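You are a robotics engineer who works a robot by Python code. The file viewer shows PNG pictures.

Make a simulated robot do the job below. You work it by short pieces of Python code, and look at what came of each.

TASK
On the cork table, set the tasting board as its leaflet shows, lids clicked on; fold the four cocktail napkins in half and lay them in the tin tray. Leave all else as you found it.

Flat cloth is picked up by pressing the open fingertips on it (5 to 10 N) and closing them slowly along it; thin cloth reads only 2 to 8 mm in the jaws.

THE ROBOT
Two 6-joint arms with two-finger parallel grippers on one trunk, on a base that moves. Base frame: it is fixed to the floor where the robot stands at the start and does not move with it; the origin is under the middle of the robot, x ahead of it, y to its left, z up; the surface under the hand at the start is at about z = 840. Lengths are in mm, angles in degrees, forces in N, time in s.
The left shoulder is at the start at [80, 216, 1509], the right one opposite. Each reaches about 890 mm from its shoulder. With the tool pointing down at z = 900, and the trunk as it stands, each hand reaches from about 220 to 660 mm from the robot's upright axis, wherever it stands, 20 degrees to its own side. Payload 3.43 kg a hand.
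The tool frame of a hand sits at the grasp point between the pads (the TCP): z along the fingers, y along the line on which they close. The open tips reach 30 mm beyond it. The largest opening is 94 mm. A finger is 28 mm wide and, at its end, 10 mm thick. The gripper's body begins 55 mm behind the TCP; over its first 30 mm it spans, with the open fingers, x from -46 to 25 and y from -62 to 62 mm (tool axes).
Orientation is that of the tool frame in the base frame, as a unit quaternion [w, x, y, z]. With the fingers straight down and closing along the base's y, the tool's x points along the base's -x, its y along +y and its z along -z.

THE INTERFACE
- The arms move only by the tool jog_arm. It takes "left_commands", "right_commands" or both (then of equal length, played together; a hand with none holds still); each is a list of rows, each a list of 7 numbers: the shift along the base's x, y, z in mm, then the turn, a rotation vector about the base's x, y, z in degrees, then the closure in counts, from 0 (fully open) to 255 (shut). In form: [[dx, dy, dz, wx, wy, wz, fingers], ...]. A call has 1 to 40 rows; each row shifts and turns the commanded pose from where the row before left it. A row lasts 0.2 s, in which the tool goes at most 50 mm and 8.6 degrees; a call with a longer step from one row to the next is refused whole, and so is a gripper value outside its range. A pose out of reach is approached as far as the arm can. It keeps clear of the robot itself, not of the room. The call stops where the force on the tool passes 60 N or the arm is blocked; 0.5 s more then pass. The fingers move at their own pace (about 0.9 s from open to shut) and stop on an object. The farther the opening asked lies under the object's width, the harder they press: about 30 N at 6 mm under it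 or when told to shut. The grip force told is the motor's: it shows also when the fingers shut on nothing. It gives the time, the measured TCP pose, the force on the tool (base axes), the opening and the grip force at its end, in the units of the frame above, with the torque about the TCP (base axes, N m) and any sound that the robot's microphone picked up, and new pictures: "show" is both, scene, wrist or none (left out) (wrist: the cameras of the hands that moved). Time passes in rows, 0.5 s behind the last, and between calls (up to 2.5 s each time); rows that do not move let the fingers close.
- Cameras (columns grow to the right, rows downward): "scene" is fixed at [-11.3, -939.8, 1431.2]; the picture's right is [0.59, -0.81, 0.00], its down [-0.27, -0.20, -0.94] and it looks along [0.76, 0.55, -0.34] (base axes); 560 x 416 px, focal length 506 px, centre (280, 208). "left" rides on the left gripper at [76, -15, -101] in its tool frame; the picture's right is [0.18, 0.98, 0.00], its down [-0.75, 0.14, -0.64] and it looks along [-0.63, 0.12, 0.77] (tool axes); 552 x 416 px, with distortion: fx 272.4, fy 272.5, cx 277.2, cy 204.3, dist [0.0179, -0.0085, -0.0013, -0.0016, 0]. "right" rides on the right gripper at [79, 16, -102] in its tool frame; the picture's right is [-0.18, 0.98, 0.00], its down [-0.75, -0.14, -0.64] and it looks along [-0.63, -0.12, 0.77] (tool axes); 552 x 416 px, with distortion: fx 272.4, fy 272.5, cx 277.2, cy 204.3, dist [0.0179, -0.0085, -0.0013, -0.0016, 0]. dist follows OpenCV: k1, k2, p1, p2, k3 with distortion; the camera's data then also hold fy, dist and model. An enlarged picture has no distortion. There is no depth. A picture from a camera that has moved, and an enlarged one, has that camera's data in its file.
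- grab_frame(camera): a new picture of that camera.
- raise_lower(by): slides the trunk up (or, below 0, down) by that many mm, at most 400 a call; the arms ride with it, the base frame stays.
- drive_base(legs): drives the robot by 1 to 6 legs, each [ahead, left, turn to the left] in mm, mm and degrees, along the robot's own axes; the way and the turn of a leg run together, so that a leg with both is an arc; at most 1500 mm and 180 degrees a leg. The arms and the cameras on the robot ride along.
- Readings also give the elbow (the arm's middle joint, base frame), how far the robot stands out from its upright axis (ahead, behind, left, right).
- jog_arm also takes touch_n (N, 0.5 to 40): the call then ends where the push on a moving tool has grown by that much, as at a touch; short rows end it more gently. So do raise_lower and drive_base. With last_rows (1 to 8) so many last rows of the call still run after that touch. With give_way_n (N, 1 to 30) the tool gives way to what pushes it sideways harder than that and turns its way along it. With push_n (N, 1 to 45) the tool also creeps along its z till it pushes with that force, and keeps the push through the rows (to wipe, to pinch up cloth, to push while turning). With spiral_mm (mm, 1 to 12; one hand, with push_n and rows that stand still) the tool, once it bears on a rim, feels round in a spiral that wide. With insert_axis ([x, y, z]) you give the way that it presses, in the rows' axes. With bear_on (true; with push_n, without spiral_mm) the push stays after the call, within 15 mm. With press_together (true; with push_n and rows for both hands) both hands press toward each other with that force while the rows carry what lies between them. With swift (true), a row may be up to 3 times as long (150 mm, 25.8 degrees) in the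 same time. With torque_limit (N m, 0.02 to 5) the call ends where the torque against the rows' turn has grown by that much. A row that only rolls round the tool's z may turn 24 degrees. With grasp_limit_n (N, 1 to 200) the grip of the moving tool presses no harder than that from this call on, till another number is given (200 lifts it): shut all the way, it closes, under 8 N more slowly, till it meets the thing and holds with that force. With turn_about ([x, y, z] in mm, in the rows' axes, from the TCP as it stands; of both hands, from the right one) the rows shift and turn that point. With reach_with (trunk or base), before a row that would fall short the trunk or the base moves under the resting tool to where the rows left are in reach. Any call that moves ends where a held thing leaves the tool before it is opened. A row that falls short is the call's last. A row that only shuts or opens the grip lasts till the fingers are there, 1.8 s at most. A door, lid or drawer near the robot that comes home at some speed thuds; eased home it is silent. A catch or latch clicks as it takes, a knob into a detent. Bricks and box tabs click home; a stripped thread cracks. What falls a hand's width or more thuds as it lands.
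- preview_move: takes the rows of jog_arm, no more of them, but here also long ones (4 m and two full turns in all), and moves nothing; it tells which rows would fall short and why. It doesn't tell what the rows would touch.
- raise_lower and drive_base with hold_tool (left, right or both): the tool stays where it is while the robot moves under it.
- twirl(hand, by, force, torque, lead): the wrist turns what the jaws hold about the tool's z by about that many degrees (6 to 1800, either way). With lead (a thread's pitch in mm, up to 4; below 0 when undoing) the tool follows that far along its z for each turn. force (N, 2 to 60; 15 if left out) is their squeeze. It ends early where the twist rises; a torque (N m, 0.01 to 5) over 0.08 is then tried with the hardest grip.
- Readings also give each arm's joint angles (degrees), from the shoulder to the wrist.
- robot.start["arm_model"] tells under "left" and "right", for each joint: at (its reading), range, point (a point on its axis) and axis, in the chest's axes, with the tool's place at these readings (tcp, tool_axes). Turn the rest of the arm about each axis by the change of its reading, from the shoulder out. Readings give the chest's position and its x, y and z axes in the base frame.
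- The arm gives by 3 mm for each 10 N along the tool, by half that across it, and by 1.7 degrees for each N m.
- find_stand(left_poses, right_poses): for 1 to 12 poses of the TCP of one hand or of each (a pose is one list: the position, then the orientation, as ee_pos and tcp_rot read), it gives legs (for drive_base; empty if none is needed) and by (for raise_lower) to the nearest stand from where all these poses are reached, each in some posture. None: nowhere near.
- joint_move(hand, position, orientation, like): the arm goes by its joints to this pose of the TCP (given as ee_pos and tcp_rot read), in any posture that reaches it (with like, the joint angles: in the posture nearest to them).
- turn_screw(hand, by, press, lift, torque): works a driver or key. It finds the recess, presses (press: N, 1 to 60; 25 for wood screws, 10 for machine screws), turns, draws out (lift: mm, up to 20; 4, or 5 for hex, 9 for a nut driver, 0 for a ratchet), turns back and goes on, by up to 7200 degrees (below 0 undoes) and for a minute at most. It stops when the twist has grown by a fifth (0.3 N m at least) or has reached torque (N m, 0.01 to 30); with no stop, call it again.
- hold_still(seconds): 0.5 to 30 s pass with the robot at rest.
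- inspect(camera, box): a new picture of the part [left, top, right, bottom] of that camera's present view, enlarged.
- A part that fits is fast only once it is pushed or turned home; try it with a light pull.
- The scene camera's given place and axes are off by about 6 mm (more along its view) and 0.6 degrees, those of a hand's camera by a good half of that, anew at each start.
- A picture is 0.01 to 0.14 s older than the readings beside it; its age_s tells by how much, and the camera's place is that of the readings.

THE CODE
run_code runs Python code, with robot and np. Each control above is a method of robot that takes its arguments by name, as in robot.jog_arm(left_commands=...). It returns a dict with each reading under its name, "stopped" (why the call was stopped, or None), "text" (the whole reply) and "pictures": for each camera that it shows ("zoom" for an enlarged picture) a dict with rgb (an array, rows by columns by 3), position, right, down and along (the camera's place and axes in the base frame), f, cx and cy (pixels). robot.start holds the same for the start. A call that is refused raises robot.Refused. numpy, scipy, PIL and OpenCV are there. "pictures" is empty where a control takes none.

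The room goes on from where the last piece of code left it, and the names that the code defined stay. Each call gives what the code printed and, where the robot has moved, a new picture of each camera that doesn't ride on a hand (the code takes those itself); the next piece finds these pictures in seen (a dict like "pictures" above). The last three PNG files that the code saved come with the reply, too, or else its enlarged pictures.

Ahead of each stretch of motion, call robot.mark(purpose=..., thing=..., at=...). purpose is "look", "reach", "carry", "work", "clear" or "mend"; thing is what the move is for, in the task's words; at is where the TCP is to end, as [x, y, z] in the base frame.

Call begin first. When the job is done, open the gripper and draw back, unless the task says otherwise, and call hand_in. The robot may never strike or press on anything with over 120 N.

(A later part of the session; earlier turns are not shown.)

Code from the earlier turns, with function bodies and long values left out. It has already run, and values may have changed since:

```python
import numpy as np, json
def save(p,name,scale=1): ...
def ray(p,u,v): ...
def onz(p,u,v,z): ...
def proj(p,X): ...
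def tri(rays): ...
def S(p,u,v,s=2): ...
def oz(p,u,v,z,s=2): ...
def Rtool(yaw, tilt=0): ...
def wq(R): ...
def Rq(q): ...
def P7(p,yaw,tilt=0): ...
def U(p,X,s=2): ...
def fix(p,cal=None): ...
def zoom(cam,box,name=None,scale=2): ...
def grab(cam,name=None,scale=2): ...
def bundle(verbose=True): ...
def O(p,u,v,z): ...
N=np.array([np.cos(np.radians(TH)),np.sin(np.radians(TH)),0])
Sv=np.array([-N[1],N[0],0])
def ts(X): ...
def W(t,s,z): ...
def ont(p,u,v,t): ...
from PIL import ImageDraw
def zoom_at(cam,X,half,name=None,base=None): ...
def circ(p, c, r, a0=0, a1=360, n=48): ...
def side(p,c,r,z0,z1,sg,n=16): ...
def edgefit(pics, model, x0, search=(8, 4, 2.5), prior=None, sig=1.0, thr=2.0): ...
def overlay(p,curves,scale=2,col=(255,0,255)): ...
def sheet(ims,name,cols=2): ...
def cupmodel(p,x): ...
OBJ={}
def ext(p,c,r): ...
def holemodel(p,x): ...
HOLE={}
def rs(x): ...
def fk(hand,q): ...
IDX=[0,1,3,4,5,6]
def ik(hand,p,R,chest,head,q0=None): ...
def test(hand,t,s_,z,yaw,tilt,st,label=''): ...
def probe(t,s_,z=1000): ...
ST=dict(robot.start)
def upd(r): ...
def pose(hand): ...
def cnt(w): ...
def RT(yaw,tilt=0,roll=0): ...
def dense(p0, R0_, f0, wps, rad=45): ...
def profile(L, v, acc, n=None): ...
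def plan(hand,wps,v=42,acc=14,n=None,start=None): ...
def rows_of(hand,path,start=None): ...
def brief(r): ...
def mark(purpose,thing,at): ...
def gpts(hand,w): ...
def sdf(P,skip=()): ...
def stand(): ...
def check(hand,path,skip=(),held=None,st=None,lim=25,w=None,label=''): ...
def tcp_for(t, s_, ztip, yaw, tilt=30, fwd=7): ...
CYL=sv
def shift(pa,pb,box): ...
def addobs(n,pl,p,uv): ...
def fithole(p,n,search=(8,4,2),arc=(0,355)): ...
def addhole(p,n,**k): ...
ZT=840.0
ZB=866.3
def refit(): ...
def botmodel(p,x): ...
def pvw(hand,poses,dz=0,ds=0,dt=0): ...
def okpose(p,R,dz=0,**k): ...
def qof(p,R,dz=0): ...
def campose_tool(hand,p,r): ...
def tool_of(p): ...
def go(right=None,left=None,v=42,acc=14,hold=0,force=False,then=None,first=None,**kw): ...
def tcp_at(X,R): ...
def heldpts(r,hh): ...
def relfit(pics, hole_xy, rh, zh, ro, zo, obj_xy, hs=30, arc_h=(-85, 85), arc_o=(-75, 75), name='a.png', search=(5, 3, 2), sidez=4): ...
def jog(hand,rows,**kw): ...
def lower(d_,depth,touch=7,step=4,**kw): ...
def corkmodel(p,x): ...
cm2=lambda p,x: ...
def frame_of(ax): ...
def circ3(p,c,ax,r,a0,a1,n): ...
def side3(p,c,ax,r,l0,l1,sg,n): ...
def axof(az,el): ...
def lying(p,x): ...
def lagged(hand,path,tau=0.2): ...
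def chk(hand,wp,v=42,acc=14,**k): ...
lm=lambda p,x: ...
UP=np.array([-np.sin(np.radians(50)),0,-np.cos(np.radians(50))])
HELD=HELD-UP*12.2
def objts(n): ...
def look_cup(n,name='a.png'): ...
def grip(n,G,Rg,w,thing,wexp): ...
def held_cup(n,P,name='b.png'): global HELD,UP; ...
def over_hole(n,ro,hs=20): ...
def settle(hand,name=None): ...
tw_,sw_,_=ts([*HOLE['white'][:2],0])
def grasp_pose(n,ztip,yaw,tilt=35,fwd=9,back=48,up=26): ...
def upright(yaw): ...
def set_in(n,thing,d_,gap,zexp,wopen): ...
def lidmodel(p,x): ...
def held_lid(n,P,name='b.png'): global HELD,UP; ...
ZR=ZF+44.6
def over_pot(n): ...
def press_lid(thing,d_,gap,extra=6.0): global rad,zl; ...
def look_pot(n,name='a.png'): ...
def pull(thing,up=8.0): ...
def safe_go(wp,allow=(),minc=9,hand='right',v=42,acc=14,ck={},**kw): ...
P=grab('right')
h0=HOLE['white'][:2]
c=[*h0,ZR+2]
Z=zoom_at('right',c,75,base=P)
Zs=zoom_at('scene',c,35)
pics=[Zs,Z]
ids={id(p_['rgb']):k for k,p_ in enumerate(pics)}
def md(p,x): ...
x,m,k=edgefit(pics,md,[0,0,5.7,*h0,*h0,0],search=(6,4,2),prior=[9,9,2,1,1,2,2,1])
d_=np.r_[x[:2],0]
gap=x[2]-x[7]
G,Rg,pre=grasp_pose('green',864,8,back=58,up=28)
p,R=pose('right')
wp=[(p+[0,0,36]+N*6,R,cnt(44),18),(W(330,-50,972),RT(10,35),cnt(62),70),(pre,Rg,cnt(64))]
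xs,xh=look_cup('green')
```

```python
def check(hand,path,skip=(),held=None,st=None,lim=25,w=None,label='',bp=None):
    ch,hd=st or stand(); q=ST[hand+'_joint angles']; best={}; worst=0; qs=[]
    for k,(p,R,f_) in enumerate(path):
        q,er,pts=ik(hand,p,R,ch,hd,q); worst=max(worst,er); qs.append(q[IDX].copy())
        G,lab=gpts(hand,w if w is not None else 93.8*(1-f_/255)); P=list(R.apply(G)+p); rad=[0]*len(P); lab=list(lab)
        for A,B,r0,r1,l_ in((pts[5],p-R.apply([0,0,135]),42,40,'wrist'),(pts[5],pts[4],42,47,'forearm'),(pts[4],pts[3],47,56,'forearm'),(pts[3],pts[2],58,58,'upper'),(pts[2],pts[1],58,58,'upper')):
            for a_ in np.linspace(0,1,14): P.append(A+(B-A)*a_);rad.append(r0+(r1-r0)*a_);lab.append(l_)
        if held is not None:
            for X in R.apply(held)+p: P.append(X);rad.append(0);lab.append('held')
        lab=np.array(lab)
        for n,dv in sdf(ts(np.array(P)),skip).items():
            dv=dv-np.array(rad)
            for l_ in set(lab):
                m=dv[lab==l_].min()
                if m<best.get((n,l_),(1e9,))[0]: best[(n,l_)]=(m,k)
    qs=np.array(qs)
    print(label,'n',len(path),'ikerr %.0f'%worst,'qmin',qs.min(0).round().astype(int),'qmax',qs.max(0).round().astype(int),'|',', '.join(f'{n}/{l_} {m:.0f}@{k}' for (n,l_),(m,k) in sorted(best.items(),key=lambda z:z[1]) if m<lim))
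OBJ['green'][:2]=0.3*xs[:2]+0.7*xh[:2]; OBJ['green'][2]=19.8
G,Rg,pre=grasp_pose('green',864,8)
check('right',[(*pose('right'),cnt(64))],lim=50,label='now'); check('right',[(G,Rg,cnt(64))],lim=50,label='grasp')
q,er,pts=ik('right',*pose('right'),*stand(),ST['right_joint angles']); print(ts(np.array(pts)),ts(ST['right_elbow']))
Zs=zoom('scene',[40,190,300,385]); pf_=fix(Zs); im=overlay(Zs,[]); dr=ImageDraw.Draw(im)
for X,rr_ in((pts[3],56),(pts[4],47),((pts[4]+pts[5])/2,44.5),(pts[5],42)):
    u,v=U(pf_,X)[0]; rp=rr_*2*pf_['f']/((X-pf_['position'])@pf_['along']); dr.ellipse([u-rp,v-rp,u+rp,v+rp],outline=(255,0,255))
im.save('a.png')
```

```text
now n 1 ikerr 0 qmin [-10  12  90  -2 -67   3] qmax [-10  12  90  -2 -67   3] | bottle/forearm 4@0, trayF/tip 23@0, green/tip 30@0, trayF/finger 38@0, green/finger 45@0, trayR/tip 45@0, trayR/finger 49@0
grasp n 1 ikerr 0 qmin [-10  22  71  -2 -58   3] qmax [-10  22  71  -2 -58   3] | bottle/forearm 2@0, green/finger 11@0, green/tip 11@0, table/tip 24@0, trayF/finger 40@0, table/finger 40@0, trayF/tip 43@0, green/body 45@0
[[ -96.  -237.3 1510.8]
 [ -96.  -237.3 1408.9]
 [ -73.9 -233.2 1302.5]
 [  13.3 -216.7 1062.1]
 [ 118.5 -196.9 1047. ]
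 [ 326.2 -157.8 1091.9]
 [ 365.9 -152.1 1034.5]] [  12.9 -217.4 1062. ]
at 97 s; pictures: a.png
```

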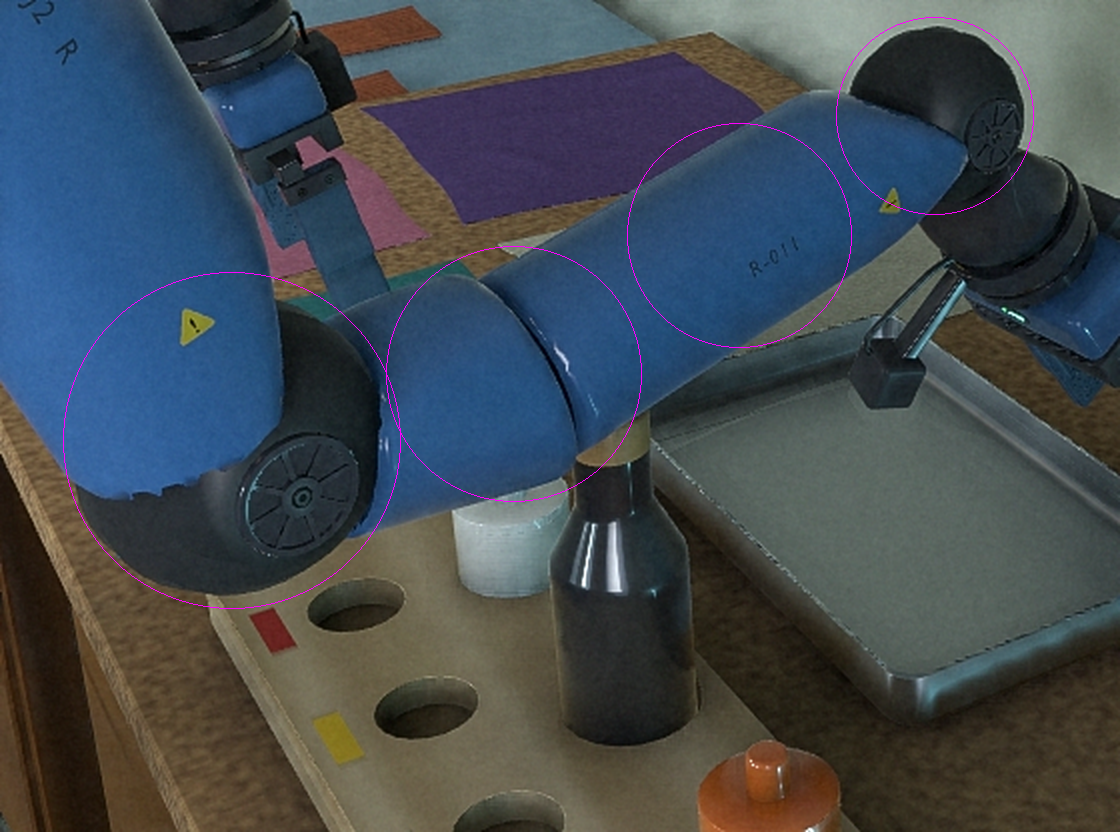

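```python
for yaw,zt in((30,872),(40,872),(45,876)):
    G,Rg,pre=grasp_pose('green',zt,yaw,back=50,up=22)
    chk('right',[(pre,Rg,cnt(64),15),(G,Rg,cnt(64))],v=25,acc=9,lim=30,label=f'{yaw} {zt}'); check('right',[(G,Rg,cnt(64))],lim=35,label='  grasp')
```

```text
30 872 n 11 ikerr 0 qmin [-10  12  70  -1 -70 -29] qmax [ -2  23  90  16 -62   2] | bottle/forearm 4@0, green/tip 11@9, green/finger 11@10, trayF/tip 20@7, trayF/finger 29@8
30 872 lag n 14 ikerr 0 qmin [-10  12  70  -1 -69 -29] qmax [ -3  23  90  16 -62   3] | bottle/forearm 4@0, green/finger 11@13, green/tip 11@13, trayF/tip 21@7, trayF/finger 29@9
  grasp n 1 ikerr 0 qmin [ -4  23  70  16 -62 -29] qmax [ -4  23  70  16 -62 -29] | green/finger 11@0, green/tip 11@0, bottle/forearm 16@0, table/tip 32@0, trayF/finger 32@0, trayF/tip 35@0
40 872 n 13 ikerr 0 qmin [-10  12  67  -1 -73 -42] qmax [  1  25  90  23 -65   2] | bottle/forearm 4@0, green/tip 11@11, green/finger 11@12, trayF/tip 19@9, trayF/finger 27@11
40 872 lag n 16 ikerr 0 qmin [-10  12  67  -1 -72 -42] qmax [  0  25  90  23 -65   3] | bottle/forearm 4@0, green/finger 11@15, green/tip 11@15, trayF/tip 19@10, trayF/finger 27@12
  grasp n 1 ikerr 0 qmin [ -2  25  67  23 -65 -42] qmax [ -2  25  67  23 -65 -42] | green/finger 11@0, green/tip 11@0, bottle/forearm 28@0, trayF/finger 28@0, trayF/tip 31@0, table/tip 32@0
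45 876 n 14 ikerr 0 qmin [-10  12  65  -1 -75 -48] qmax [  3  27  90  26 -67   2] | bottle/forearm 4@0, green/tip 12@12, green/finger 12@13, trayF/tip 23@0, shelf/wrist 27@9, shelf/forearm 27@9, trayF/finger 29@12
45 876 lag n 17 ikerr 0 qmin [-10  12  65  -1 -74 -48] qmax [  2  27  90  25 -67   3] | bottle/forearm 4@0, green/tip 12@14, green/finger 12@16, trayF/tip 22@11, shelf/wrist 29@10, shelf/forearm 29@10, trayF/finger 29@14
  grasp n 1 ikerr 0 qmin [ -1  27  65  25 -67 -48] qmax [ -1  27  65  25 -67 -48] | green/finger 12@0, green/tip 12@0, trayF/finger 29@0, trayF/tip 30@0, bottle/forearm 35@0
at 97 s; pictures: none, as the robot has not moved
```

```python
G,Rg,pre=grasp_pose('green',872,36,back=46,up=24)
mark('reach','green cup',G)
r=safe_go([(pre,Rg,cnt(64),14),(G,Rg,cnt(64))],allow=('bottle/forearm',),v=28,acc=9,hold=1)
err=pose('right')[0]-G; print(err); assert np.linalg.norm(err)<3.5
r=jog('right',[[0,0,0,0,0,0,255]]); P=grab('right')
def held_cup(n,P,name='b.png'):
    global HELD,UP
    r_=OBJ[n][2]; Z=zoom_at('right',[*OBJ[n][:2],ZT+30],95,base=P)
    md=lambda p,x:[circ(p,[*x[:2],ZT],r_,-75,75,30),side(p,x[:2],r_,ZT+4,ZT+26,1,10),side(p,x[:2],r_,ZT+4,ZT+26,-1,10)]
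    x,m,_=edgefit([Z],md,OBJ[n][:2],search=(8,4,2)); overlay(Z,md(fix(Z),x),1.5).save(name)
    p,R=pose('right'); HELD=R.inv().apply(np.r_[x[:2],ZT]-p); UP=R.inv().apply([0,0,1]); print('held',HELD,'at',ts([*x[:2],0])[:2],round(m,2)); HELD[1]=0.3
held_cup('green',P)
p,R=pose('right'); Rh=upright(-4); T=tcp_at([*HOLE['green'][:2],ZB+7],Rh); hz=p[2]-ZT
wp=[(p+[0,0,44]-N*14-Sv*8,R,255,20),(W(375,-225,975),RT(14,35),255,50),(W(290,-295,932+hz),RT(-8,35),255,50),(W(150,-282,932+hz),RT(-24,35),255,30),(W(92,-235,915+hz),RT(-12,35),255,25),(T+[0,0,16],Rh,255,8),(T,Rh,255)]
chk('right',wp,skip=('green',),held=heldpts(20,60),w=40,label='carry',lim=25)
print(robot.preview_move(right_commands=rows_of('right',plan('right',wp)))['text'])
```

```text
n 11 ikerr 0 qmin [-10  12  68  -1 -71 -37] qmax [ -1  24  90  20 -64   2] | bottle/forearm 4@0, green/finger 11@10, green/tip 11@10
 lag n 14 ikerr 0 qmin [-10  12  68  -1 -70 -37] qmax [ -1  24  90  20 -64   3] | bottle/forearm 4@0, green/finger 11@13, green/tip 11@13, trayF/tip 21@8
t=100.0 stopped: None
  left ts [159.7 216.3 945. ] F [-0.1, -1.1, -0.7] w 93.8 g 0.1 q [  6 -22 134   2 -97  -5]
  right ts [ 500.8 -138.2  904.9] F [-1.8, 0.0, 0.2] w 63.2 g 0.2 q [ -3  24  69  20 -64 -37]
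  > right joints allow a turn about the tool's z of: [210.0, -130.0]
[-0.2  0.1  0.3]
t=101.1 stopped: None
  left ts [159.6 216.3 945. ] F [0.0, -1.0, -0.6] w 93.8 g 0.0 q [  6 -22 134   2 -97  -5]
  right ts [ 501.  -138.   905.4] F [-0.9, -0.7, 0.1] w 39.1 g 30.3 q [ -3  24  69  20 -64 -37]
  > right joints allow a turn about the tool's z of: [210.0, -130.0]
held [31.3 -0.3 58. ] at [ 507.7 -133.8] 0.78
carry n 18 ikerr 0 qmin [-26 -48  70 -20 -83 -37] qmax [  8  24 146  20 -61  35] | table/held 6@0, board/held 7@17, orange/held 9@12, shelf/wrist 9@2, shelf/forearm 9@2, bottle/forearm 23@0, trayF/held 24@3, bottle/tip 24@16
carry lag n 21 ikerr 0 qmin [-25 -48  69 -20 -83 -37] qmax [  7  24 145  20 -61  35] | table/held 3@0, orange/held 6@13, board/held 7@20, trayF/held 16@3, shelf/wrist 19@2, shelf/forearm 19@2, bottle/tip 23@16, bottle/forearm 23@0
every row is in reach
at 101 s; pictures: scene, b.png
```

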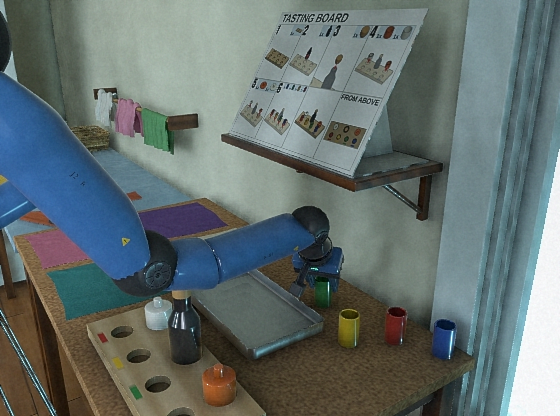

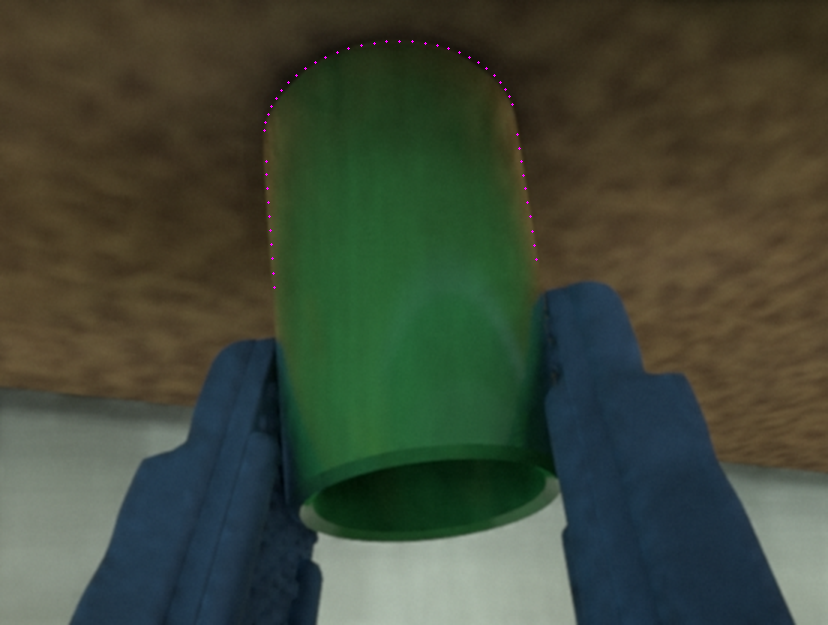

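```python
wp=[(p+[0,0,41]-N*20-Sv*8,RT(30,35),255,18),(W(375,-225,972),RT(12,35),255,50),(W(290,-292,935+hz),RT(-8,35),255,50),(W(140,-280,935+hz),RT(-26,35),255,24),(W(96,-232,910+hz),RT(-12,35),255,25),(T+[0,0,16],Rh,255,8),(T,Rh,255)]
mark('carry','green cup',T-[0,0,19])
r=safe_go(wp,allow=('table/held','board/held'),minc=8,ck=dict(skip=('green',),held=heldpts(20,60),w=40),hold=1)
d_,gap=over_hole('green',20,hs=25)
```

```text
n 18 ikerr 0 qmin [-26 -48  71 -20 -84 -36] qmax [  7  24 146  20 -61  35] | table/held 5@0, board/held 7@17, orange/held 11@12, shelf/wrist 17@2, shelf/forearm 17@2, trayF/held 19@2, bottle/forearm 22@1
 lag n 21 ikerr 0 qmin [-25 -48  70 -20 -83 -37] qmax [  6  24 145  20 -61  35] | table/held 3@0, board/held 7@20, orange/held 11@13, trayF/held 13@3, bottle/forearm 21@2
t=105.1 stopped: None
  left ts [159.5 216.2 945.1] F [-0.4, -1.1, -0.4] w 93.8 g 0.1 q [  6 -22 134   2 -97  -5]
  right ts [  86.4 -214.7  938.1] F [1.3, -0.6, 0.1] w 39.1 g 29.8 q [-25 -48 139 -19 -60  35]
  > right joints allow a turn about the tool's z of: [130.0, -200.0]
reckoned [-0.5  0.2  6.4]
offset t,s: -1.15 0.27 gap 6.7 rh 21.04 ro 20.02 res 0.30 [[94.7, -215.1], [96.3, -215.3]]
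at 105 s; pictures: scene, a.png
```

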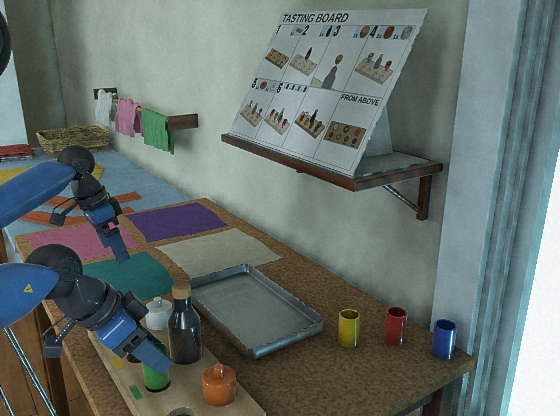

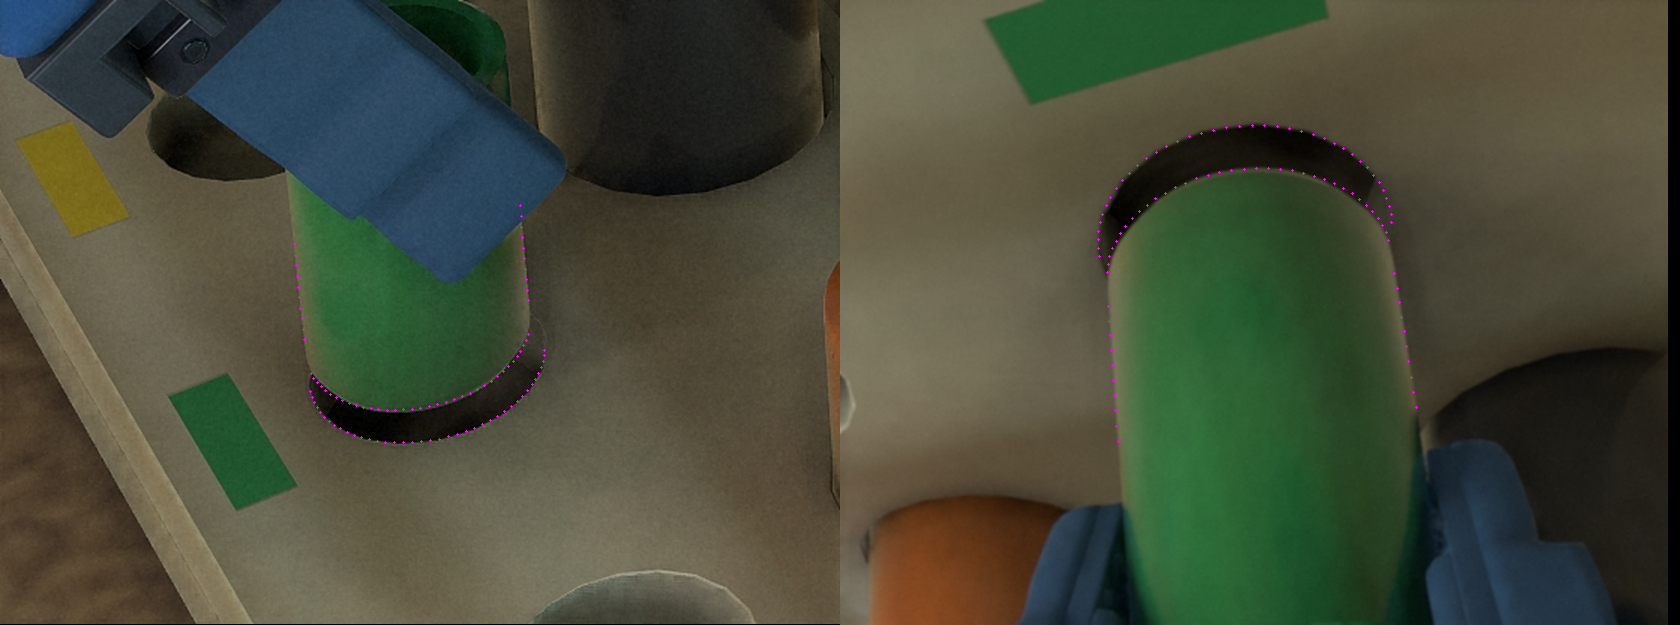

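```python
set_in('green','green cup',d_,gap,905.2+13.8,60)
def placed(n):
    t,s_,_=ts([*HOLE[n][:2],0]); CYL[n]=[(t,s_,20,854,915)]
placed('green')
G,Rg,pre=grasp_pose('blue',864,-11,back=58,up=26)
p,R=pose('right')
wp=[(p+[0,0,58],R,cnt(60),24),(W(135,-280,980),RT(-26,35),cnt(60),40),(W(330,-345,965),RT(-14,35),cnt(64),70),(pre,Rg,cnt(64))]
mark('reach','blue cup',G)
r=safe_go(wp,allow=('green/tip','green/finger'),hold=1)
xs,xh=look_cup('blue')
check('right',[(G,Rg,cnt(64))],lim=35,label='grasp')
```

```text
t=107.2 stopped: stopped in row 6 (right hand): the force on the tool changed by as much as was asked; the commanded pose now lies on the row's line, as far along as the tool got
  left ts [159.4 216.2 945.1] F [-0.7, -0.9, 0.1] w 93.8 g 0.1 q [  6 -22 134   2 -97  -5]
  right ts [  87.4 -215.4  919.3] F [0.6, 1.3, 0.9] w 39.1 g 29.8 q [-24 -48 135 -20 -57  35]
  > right joints allow a turn about the tool's z of: [130.0, -210.0]
  > stopped in row 6 (right hand): the force on the tool changed by as much as was asked; the commanded pose now lies on the row's line, as far along as the tool got
z 919.3 expected 919.0
t=107.7 stopped: None
  left ts [159.5 216.2 945.1] F [-0.4, -0.9, 0.1] w 93.8 g 0.1 q [  6 -22 134   2 -97  -5]
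  right ts [  87.3 -215.5  919. ] F [0.2, 1.7, 0.4] w 59.8 g 0.0 q [-24 -48 135 -20 -57  35]
  > right joints allow a turn about the tool's z of: [130.0, -210.0]
 n 17 ikerr 0 qmin [-25 -48  68 -19 -78  -4] qmax [ 15  26 145   2 -58  35] | green/tip 9@0, green/finger 10@0, red/finger 10@16, red/tip 10@15, bottle/tip 21@0
 lag n 20 ikerr 0 qmin [-25 -48  69 -20 -78  -4] qmax [ 15  26 144   2 -58  35] | green/tip 9@0, green/finger 10@0, red/tip 10@16, red/finger 10@19, bottle/tip 20@2
t=111.6 stopped: None
  left ts [159.5 216.3 945. ] F [-0.2, -0.4, 0.4] w 93.8 g 0.1 q [  6 -22 134   2 -97  -5]
  right ts [ 517.6 -384.8  922.6] F [-2.9, -0.3, -0.1] w 63.9 g 0.0 q [ 14  26  68   2 -60  -3]
  > right joints allow a turn about the tool's z of: [170.0, -170.0]
blue was [ 583.1 -398.5] scene [ 582.9 -399.1] 0.28 hand [ 580.5 -400.5] [20.1 59.2] 0.27
grasp n 1 ikerr 0 qmin [ 14  41  38   2 -44  -4] qmax [ 14  41  38   2 -44  -4] | blue/finger 11@0, blue/tip 11@0, red/finger 14@0, wall/tip 22@0, table/tip 24@0, red/body 25@0, wall/finger 32@0, red/tip 32@0
at 112 s; pictures: scene, a.png
```

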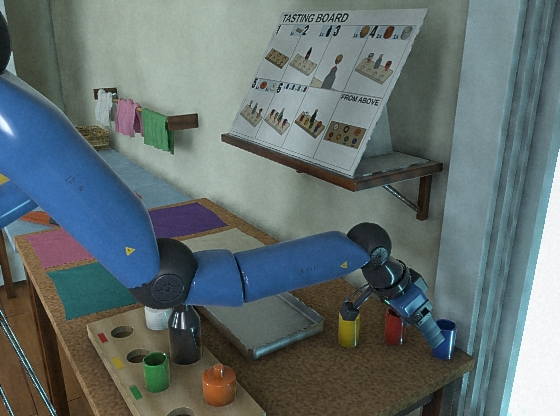

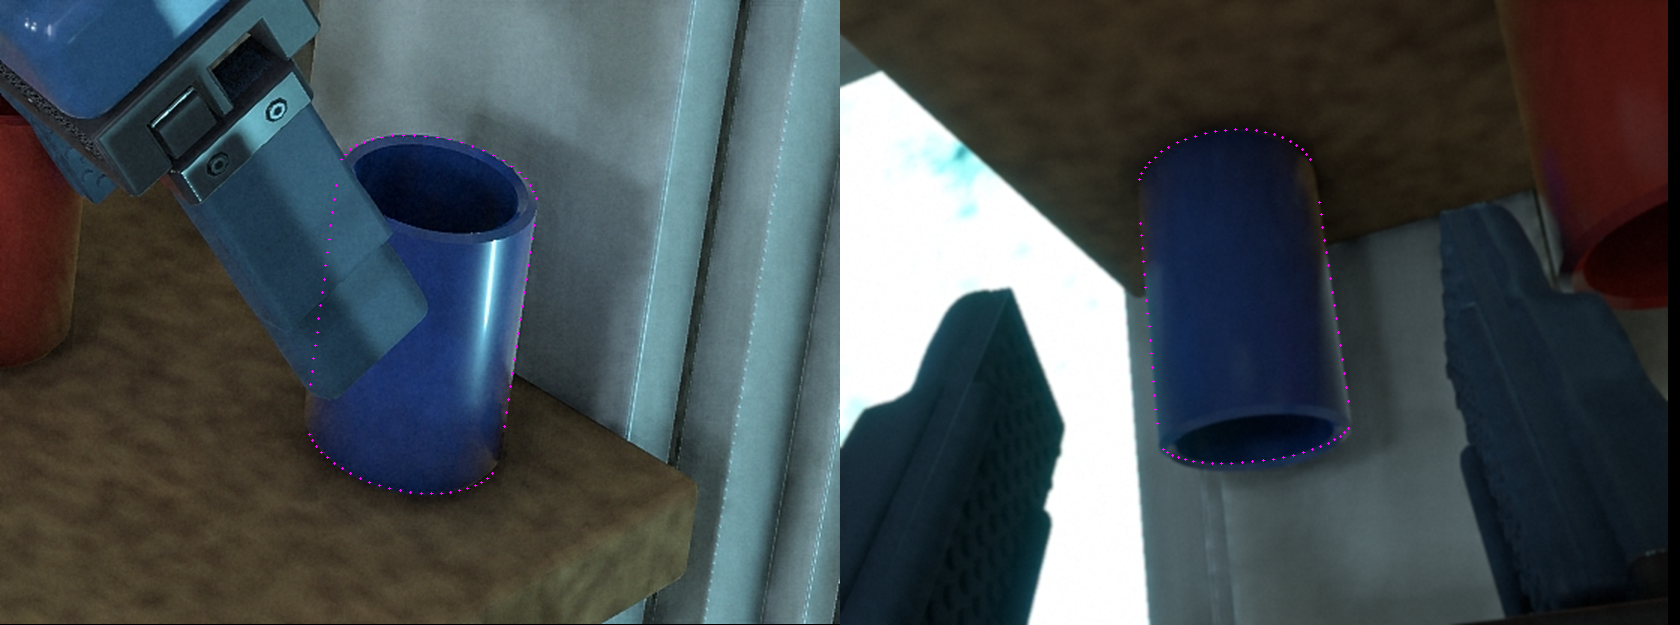

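```python
OBJ['blue'][:2]=0.4*xs[:2]+0.6*xh[:2]
G,Rg,pre=grasp_pose('blue',864,-11)
P=grip('blue',G,Rg,64,'blue cup',39)
held_cup('blue',P)
p,R=pose('right'); Rh=upright(-40); T=tcp_at([*HOLE['blue'][:2],ZB+7],Rh); hz=p[2]-ZT
wp=[(p+[0,0,28]-N*25,R,255,20),(W(440,-385,950),RT(-13,35),255,60),(W(260,-325,936+hz),RT(-16,35),255,60),(W(98,-302,936+hz),RT(-40,35),255,18),(T+[0,0,18],Rh,255,8),(T,Rh,255)]
mark('carry','blue cup',T-[0,0,19])
r=safe_go(wp,allow=('table/held','board/held'),minc=8,ck=dict(skip=('blue',),held=heldpts(20,60),w=40),hold=1)
d_,gap=over_hole('blue',20,hs=20)
```

```text
t=113.2 stopped: None
  left ts [159.7 216.3 945. ] F [-0.1, -0.9, 0.4] w 93.8 g 0.1 q [  6 -22 134   2 -97  -5]
  right ts [ 572.9 -398.2  896.5] F [-2.2, 0.4, -0.4] w 63.9 g 0.1 q [ 15  41  39   2 -45  -4]
  > right joints allow a turn about the tool's z of: [170.0, -160.0]
t=114.3 stopped: None
  left ts [159.6 216.2 945.1] F [-0.3, -0.8, 0.1] w 93.8 g 0.0 q [  6 -22 134   2 -97  -5]
  right ts [ 573.  -398.4  897. ] F [-1.8, 0.9, -0.1] w 41.1 g 30.0 q [ 15  41  39   3 -45  -4]
  > right joints allow a turn about the tool's z of: [170.0, -160.0]
held [26.  -0.1 51.3] at [ 580.8 -400. ] 0.62
 n 17 ikerr 0 qmin [ -7 -44  43 -27 -82  -5] qmax [ 16  39 146   3 -47  51] | table/held 5@0, board/held 7@16, orange/tip 15@16, orange/held 15@11
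 lag n 20 ikerr 0 qmin [ -7 -44  41 -26 -81  -5] qmax [ 16  40 144   3 -46  51] | table/held 3@0, board/held 7@19, orange/held 14@13, orange/tip 15@19
t=118.2 stopped: None
  left ts [159.4 216.2 945.1] F [0.0, -0.8, 0.7] w 93.8 g 0.0 q [  6 -22 134   2 -97  -5]
  right ts [  88.4 -300.9  929.6] F [-0.3, 2.1, 0.0] w 41.1 g 29.8 q [ -7 -44 136 -26 -69  52]
  > right joints allow a turn about the tool's z of: [120.0, -220.0]
reckoned [-0.1 -0.1  6.3]
offset t,s: 3.07 -4.46 gap 0.8 rh 21.15 ro 21.30 res 0.36 [[93.8, -296.8], [96.9, -306.1]]
at 118 s; pictures: scene, b.png, a.png
```

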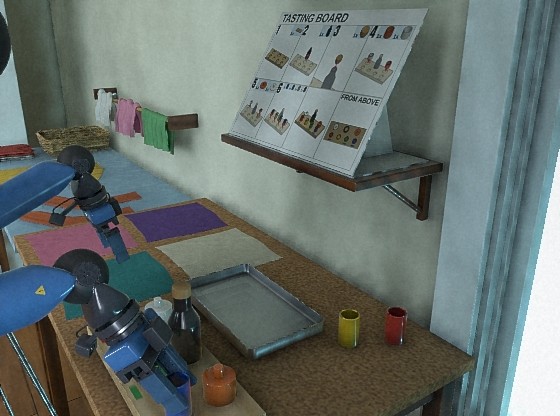

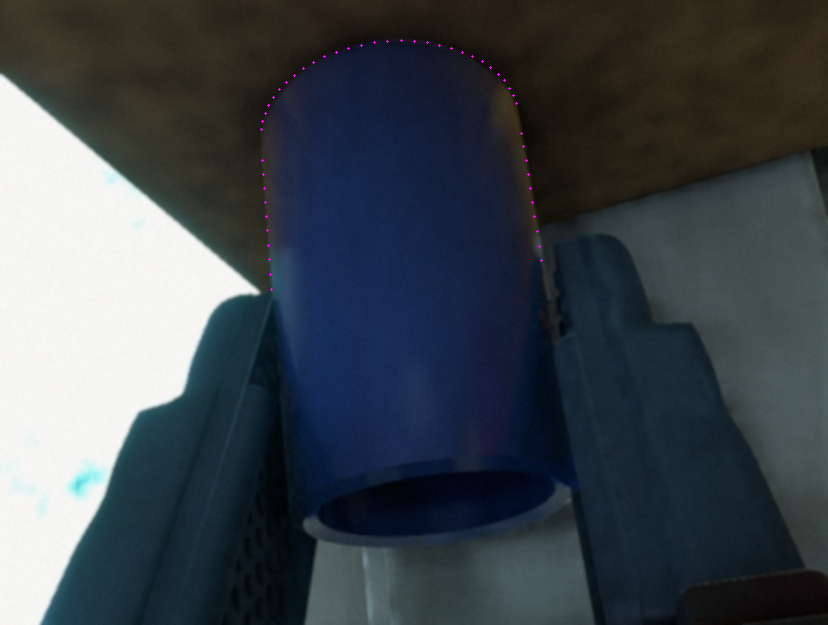

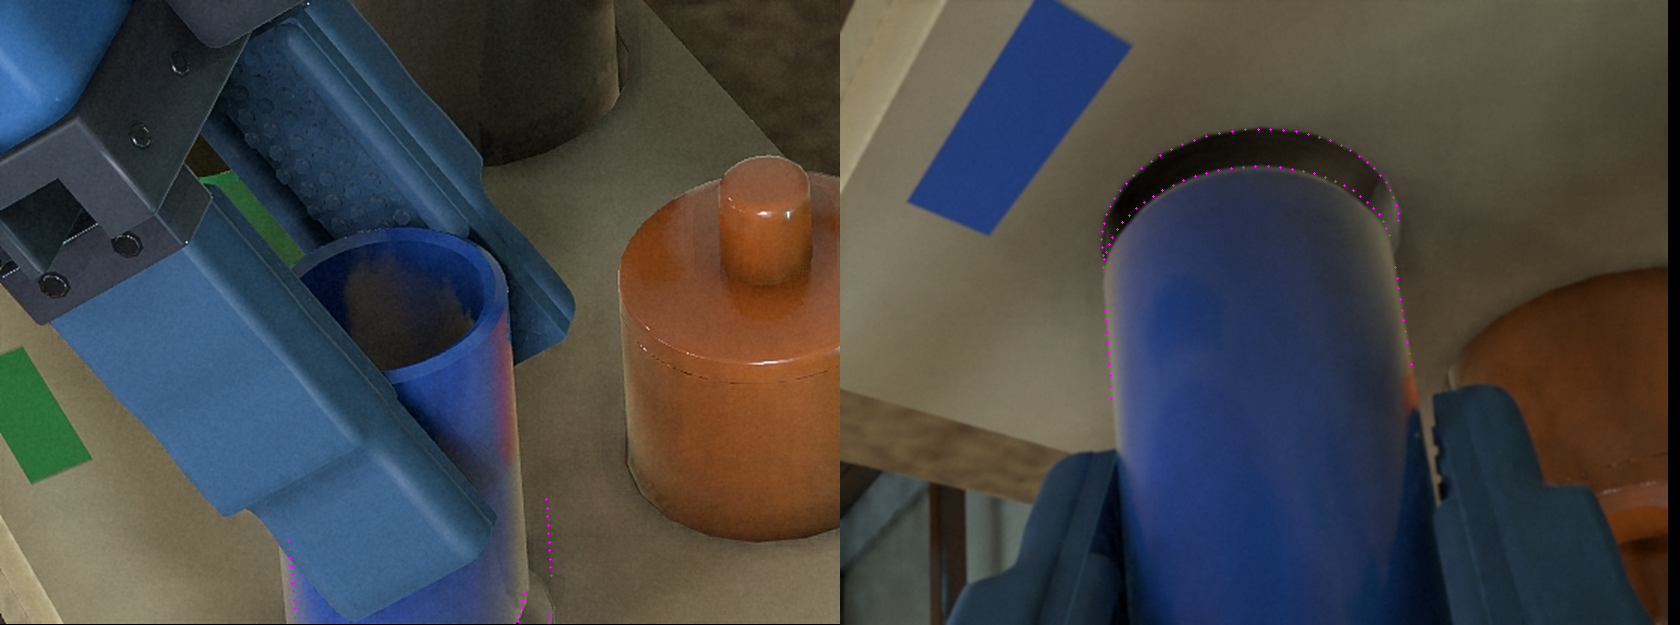

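```python
P=grab('right'); p,R=pose('right'); B=p+R.apply(HELD); h0=HOLE['blue'][:2]
Z=zoom_at('right',[*h0,ZB+12],85,base=P); Zs=zoom_at('scene',[*h0,ZB+40],35)
def md(p,x):
    oc=x[:2]+x[2:4]; return [circ(p,[*x[:2],ZB],20.9,-85,85,40),circ(p,[*oc,x[4]],20,-75,75,36),side(p,oc,20,x[4]+4,x[4]+25,1,10),side(p,oc,20,x[4]+4,x[4]+25,-1,10)]
for zz in(6.0,7.0):
    x,m,_=edgefit([Z],md,[*h0,0,0,ZB+zz],search=(10,5,2),prior=[9,9,9,9,.001]); d_=np.r_[x[2:4],0]; print(zz,'offset',round(d_@N,2),round(d_@Sv,2),ts([*x[:2],0]),m)
def md2(p,x):
    c=np.array(x[:3]); ax=np.array([x[3],x[4],1.]); ax/=np.linalg.norm(ax)
    return [circ3(p,c+ax*60,ax,17,-170,170,40),side3(p,c,ax,20,4,56,1,24)]
for sg in(1,):
    x2,m,_=edgefit([Zs],md2,[*B,0,0],search=(8,4,2),prior=[9,9,.3,.1,.1]); print('scene: base',ts(x2[:3]),'top',ts(x2[:3]+60*np.r_[x2[3:5],1]),'lean',np.degrees([np.r_[x2[3:5],0]@N,np.r_[x2[3:5],0]@Sv]),m)
sheet([overlay(Zs,md2(fix(Zs),x2),1.5),overlay(Z,md(fix(Z),x),1.5)],'a.png')
```

```text
6.0 offset -1.51 0.43 [  96.7 -305.9    0. ] 0.4954661727133264
7.0 offset -2.18 1.15 [  96.7 -305.9    0. ] 0.3249131915782717
scene: base [  96.2 -307.8  872.6] top [  95.8 -305.3  932.6] lean [-0.4  2.4] 0.5843967581727225
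at 118 s; pictures: a.png
```

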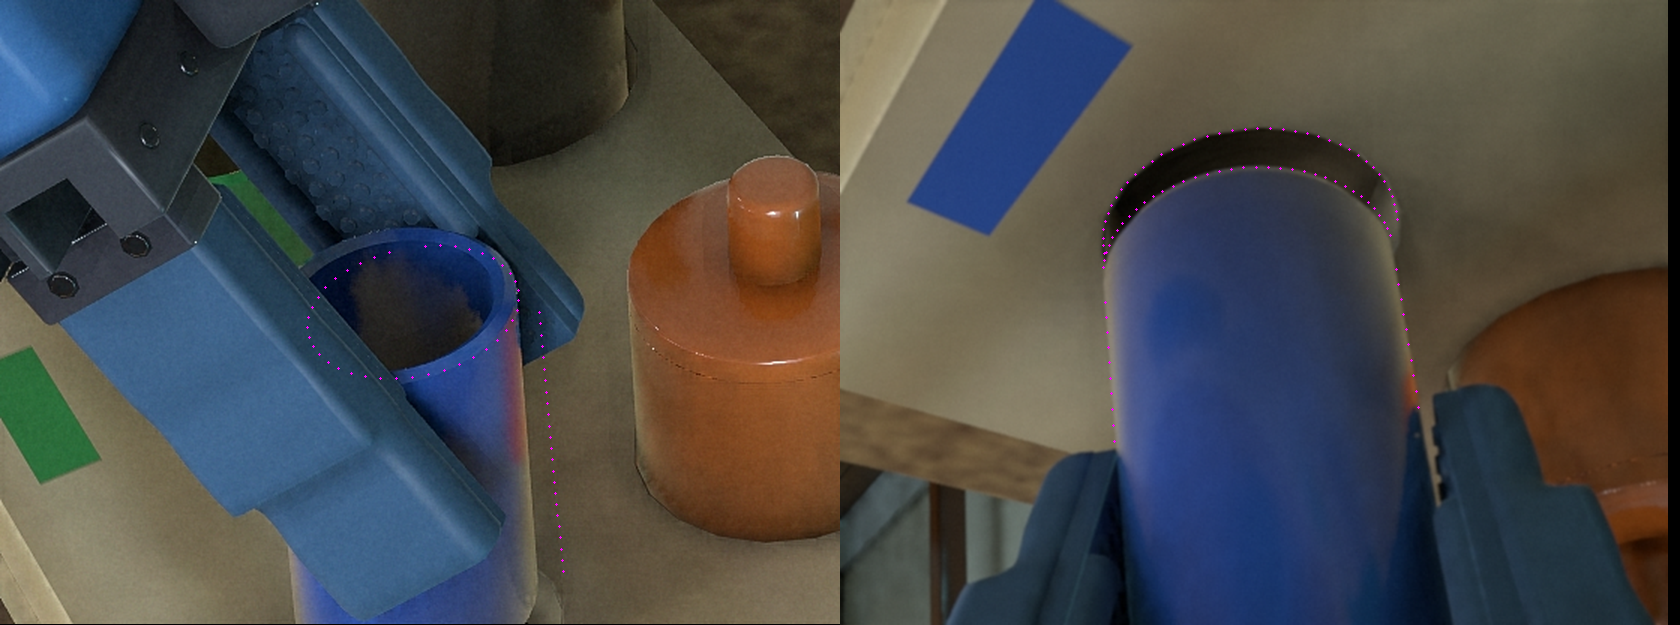

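```python
print('top centre by hand picks',ts(oz(fix(Zs),400,304,ZB+6.5+60.3,1.5)),'hole',ts([*h0,ZB]))
pics=[Zs,Z]; ids={id(p_['rgb']):k for k,p_ in enumerate(pics)}
def md3(p,x):
    k=ids[id(p['rgb'])]; hc=x[5+2*k:7+2*k]; c=np.r_[hc+x[:2],x[2]]; ax=np.array([x[3],x[4],1.]); ax/=np.linalg.norm(ax)
    if k==0: return [circ3(p,c+ax*x[9],ax,20,0,200,40),circ3(p,c+ax*x[9],ax,17,0,150,30),side3(p,c,ax,20,4,56,1,24),side3(p,c,ax,20,4,14,-1,8),circ(p,[*hc,ZB],20.9,95,135,8)]
    return [circ(p,[*hc,ZB],20.9,-88,88,40),circ3(p,c,ax,20,-75,75,36),side3(p,c,ax,20,4,25,1,10),side3(p,c,ax,20,4,45,-1,10)]
d0=-1.5*N+0.5*Sv; l0=(-2.0*N+1.5*Sv)/60
x,m,_=edgefit(pics,md3,[*d0[:2],ZB+6.4,*l0[:2],*h0,*W(96.7,-305.9,0)[:2],60.3],search=(10,6,3,2),prior=[9,9,.15,.1,.1,.3,.3,3,3,.3]); d_=np.r_[x[:2],0]
print('offset',d_@N,d_@Sv,'gap',x[2]-ZB,'lean',np.degrees([np.r_[x[3:5],0]@N,np.r_[x[3:5],0]@Sv]),ts([*x[5:7],0]),ts([*x[7:9],0]),x[9],m)
sheet([overlay(p_,md3(fix(p_),x),1.5) for p_ in pics],'a.png')
```

```text
top centre by hand picks [  94.3 -303.1  933.1] hole [  95.  -305.6  866.3]
offset -1.8771846918199446 0.35187360691378106 gap 6.418368671886583 lean [0.1 1.1] [  94.4 -305.2    0. ] [  96.7 -305.9    0. ] 61.37312264573825 0.3544946650733037
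at 118 s; pictures: a.png
```

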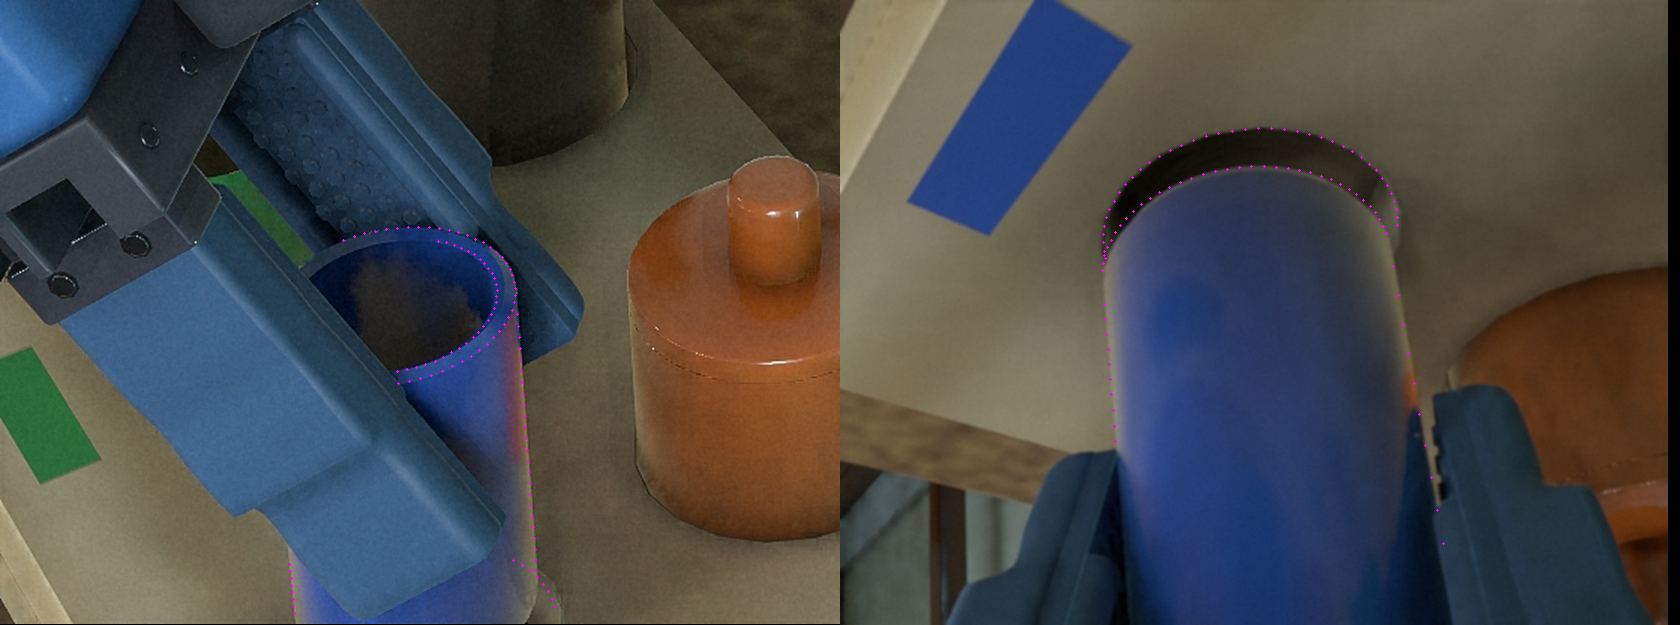

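```python
d_=-1.8*N+0.5*Sv
set_in('blue','blue cup',d_,6.4,896.8+13.8,58)
placed('blue')
G,Rg,pre=grasp_pose('yellow',872,0,back=58,up=26)
p,R=pose('right')
wp=[(p+[0,0,66],R,cnt(58),22),(W(200,-300,980),RT(-22,35),cnt(60),50),(pre,Rg,cnt(62))]
mark('reach','yellow cup',G)
r=safe_go(wp,allow=('blue/tip','blue/finger'),minc=7,hold=1)
xs,xh=look_cup('yellow')
check('right',[(G,Rg,cnt(62))],lim=35,label='grasp')
```

```text
t=120.2 stopped: stopped in row 6 (right hand): the force on the tool changed by as much as was asked; the commanded pose now lies on the row's line, as far along as the tool got
  left ts [159.5 216.3 945. ] F [-0.2, -0.9, 1.1] w 93.8 g 0.0 q [  6 -22 134   2 -97  -5]
  right ts [  90.9 -302.2  910.9] F [-2.5, -0.7, -0.1] w 41.1 g 29.9 q [ -6 -43 133 -27 -66  52]
  > right joints allow a turn about the tool's z of: [120.0, -220.0]
  > stopped in row 6 (right hand): the force on the tool changed by as much as was asked; the commanded pose now lies on the row's line, as far along as the tool got
z 910.9 expected 910.5999999999999
t=120.9 stopped: None
  left ts [159.5 216.3 945.1] F [0.0, -0.7, 0.9] w 93.8 g 0.0 q [  6 -22 134   2 -97  -5]
  right ts [  89.9 -301.6  910.6] F [-2.0, -0.5, -1.0] w 58.1 g 0.1 q [ -6 -43 133 -27 -66  52]
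  > right joints allow a turn about the tool's z of: [120.0, -220.0]
 n 12 ikerr 0 qmin [ -6 -43 102 -27 -77  -6] qmax [  6   3 143   3 -68  52] | orange/tip 5@0, blue/tip 9@0, blue/finger 9@0, board/tip 18@0, orange/finger 19@0, green/finger 21@0
 lag n 15 ikerr 0 qmin [ -6 -43 103 -27 -77  -6] qmax [  6   3 142   3 -67  52] | orange/tip 5@0, blue/tip 8@2, blue/finger 9@0, board/tip 15@0, orange/finger 16@0, green/finger 19@0
Traceback (most recent call last):
  File "code72", line 8, in <module>
    r=safe_go(wp,allow=('blue/tip','blue/finger'),minc=7,hold=1)
  File "code59", line 8, in safe_go
    if bad: raise RuntimeError(f'too close {bad}')
            ^^^^^^^^^^^^^^^^^^^^^^^^^^^^^^^^^^^^^^
RuntimeError: too close [('orange', 'tip', '5'), ('orange', 'tip', '5')]
at 121 s; pictures: scene
```

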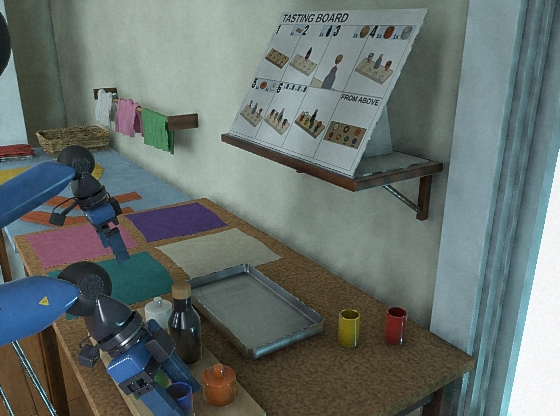

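```python
fw=RT(-40,0).apply([-1,0,0])
wp=[(p+[0,0,68]-fw*5,R,cnt(58),20),(W(200,-300,982),RT(-22,35),cnt(60),50),(pre,Rg,cnt(62))]
mark('reach','yellow cup',G)
r=safe_go(wp,allow=('blue/tip','blue/finger','orange/tip'),minc=7,hold=1)
xs,xh=look_cup('yellow')
check('right',[(G,Rg,cnt(62))],lim=35,label='grasp')
```

```text
n 13 ikerr 0 qmin [ -8 -44 102 -27 -78  -6] qmax [  6   3 144   3 -67  52] | orange/tip 5@0, blue/tip 9@0, blue/finger 9@0, board/tip 18@0, orange/finger 18@0, green/finger 20@0
 lag n 16 ikerr 0 qmin [ -7 -44 103 -27 -77  -6] qmax [  6   3 142   3 -67  52] | orange/tip 5@0, blue/tip 9@1, blue/finger 9@0, board/tip 15@0, orange/finger 16@0, green/finger 19@0
t=123.9 stopped: None
  left ts [159.6 216.3 945. ] F [0.3, -0.4, 1.4] w 93.8 g 0.0 q [  6 -22 134   2 -97  -5]
  right ts [ 393.  -272.1  931.3] F [-1.5, -2.8, -0.2] w 62.2 g 0.1 q [  6   3 102   4 -71  -6]
  > right joints allow a turn about the tool's z of: [170.0, -160.0]
yellow was [ 459.3 -272.7] scene [ 459.3 -272.7] 0.36 hand [ 459.1 -274.5] [20.1 60.6] 0.22
grasp n 1 ikerr 0 qmin [  5  12  87   3 -64  -5] qmax [  5  12  87   3 -64  -5] | yellow/finger 11@0, yellow/tip 11@0, trayF/tip 12@0, trayR/tip 12@0, trayF/finger 19@0, trayR/finger 19@0, table/tip 32@0
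at 124 s; pictures: scene, a.png
```

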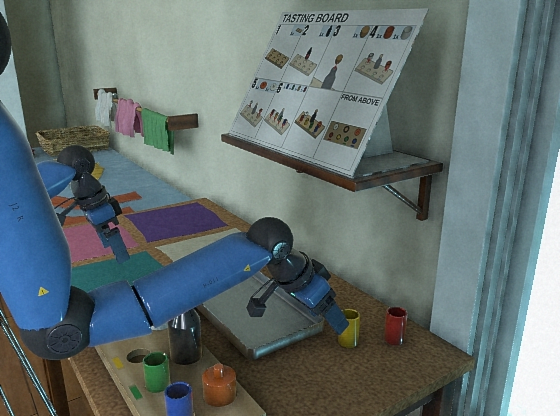

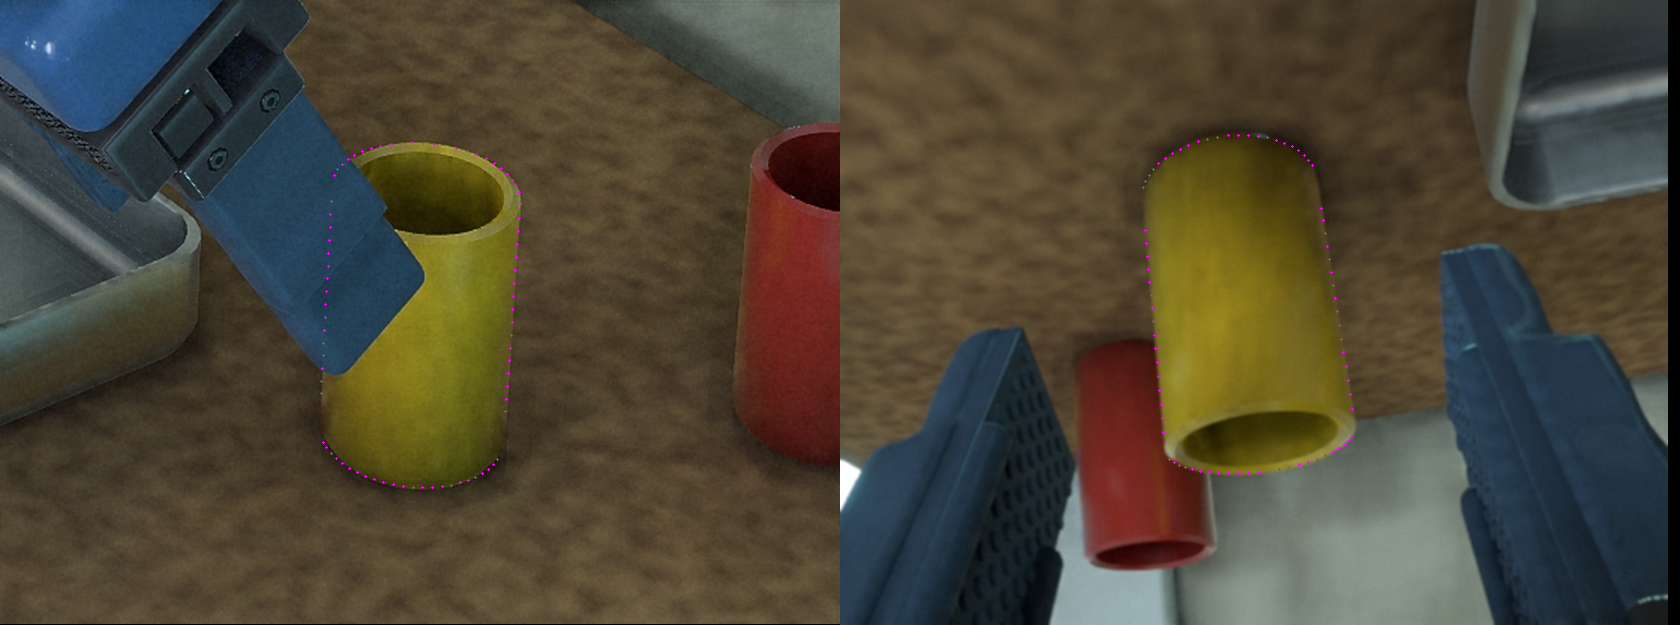

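```python
OBJ['yellow'][:2]=0.3*xs[:2]+0.7*xh[:2]
G,Rg,pre=grasp_pose('yellow',872,0)
P=grip('yellow',G,Rg,62,'yellow cup',39)
held_cup('yellow',P)
p,R=pose('right'); Rh=upright(8); T=tcp_at([*HOLE['yellow'][:2],ZB+7],Rh)+N*1.0; hz=p[2]-ZT
wp=[(p+[0,0,62]-N*20,R,255,35),(W(370,-60,935+hz),RT(8,35),255,80),(W(135,-58,935+hz),RT(12,35),255,28),(W(88,-105,905+hz),Rh,255,22),(T+[0,0,16],Rh,255,8),(T,Rh,255)]
mark('carry','yellow cup',T-[0,0,19])
r=safe_go(wp,allow=('table/held','board/held'),minc=8,ck=dict(skip=('yellow',),held=heldpts(20,60),w=40),hold=1)
d_,gap=over_hole('yellow',20,hs=25)
```

```text
t=125.4 stopped: None
  left ts [159.6 216.2 945. ] F [-0.1, -0.7, 1.1] w 93.8 g 0.0 q [  6 -22 134   2 -97  -5]
  right ts [ 449.5 -274.9  903.8] F [-2.4, -0.2, -1.5] w 62.2 g 0.1 q [  6  12  87   4 -63  -6]
  > right joints allow a turn about the tool's z of: [170.0, -160.0]
t=126.8 stopped: None
  left ts [159.6 216.3 945.1] F [-0.2, -0.7, 1.2] w 93.8 g 0.1 q [  6 -22 134   2 -97  -5]
  right ts [ 449.6 -275.   904.5] F [-1.2, 0.2, -1.5] w 39.1 g 30.1 q [  6  12  87   3 -64  -6]
  > right joints allow a turn about the tool's z of: [170.0, -160.0]
held [29.6  0.3 58. ] at [ 458.7 -274.9] 0.43
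 n 19 ikerr 0 qmin [-58 -40  88 -27 -88  -6] qmax [  6  11 140   3 -65  50] | table/held 6@0, board/held 7@18, white/held 14@13
 lag n 22 ikerr 0 qmin [-55 -40  88 -26 -87  -6] qmax [  6  12 140   3 -64  50] | table/held 3@0, board/held 7@21, white/held 10@14, trayF/tip 22@0, trayR/tip 22@0
t=131.0 stopped: None
  left ts [159.7 216.3 945. ] F [-0.7, -1.2, 0.3] w 93.8 g 0.1 q [  6 -22 134   2 -97  -5]
  right ts [  86.5 -125.8  937.1] F [1.2, 0.2, -0.4] w 39.1 g 29.9 q [-56 -40 136 -27 -73  50]
  > right joints allow a turn about the tool's z of: [120.0, -220.0]
reckoned [1.1 0.6 6.3]
offset t,s: -1.17 0.25 gap 6.6 rh 20.95 ro 20.02 res 0.30 [[94.2, -125.0], [95.8, -125.0]]
at 131 s; pictures: scene, b.png, a.png
```

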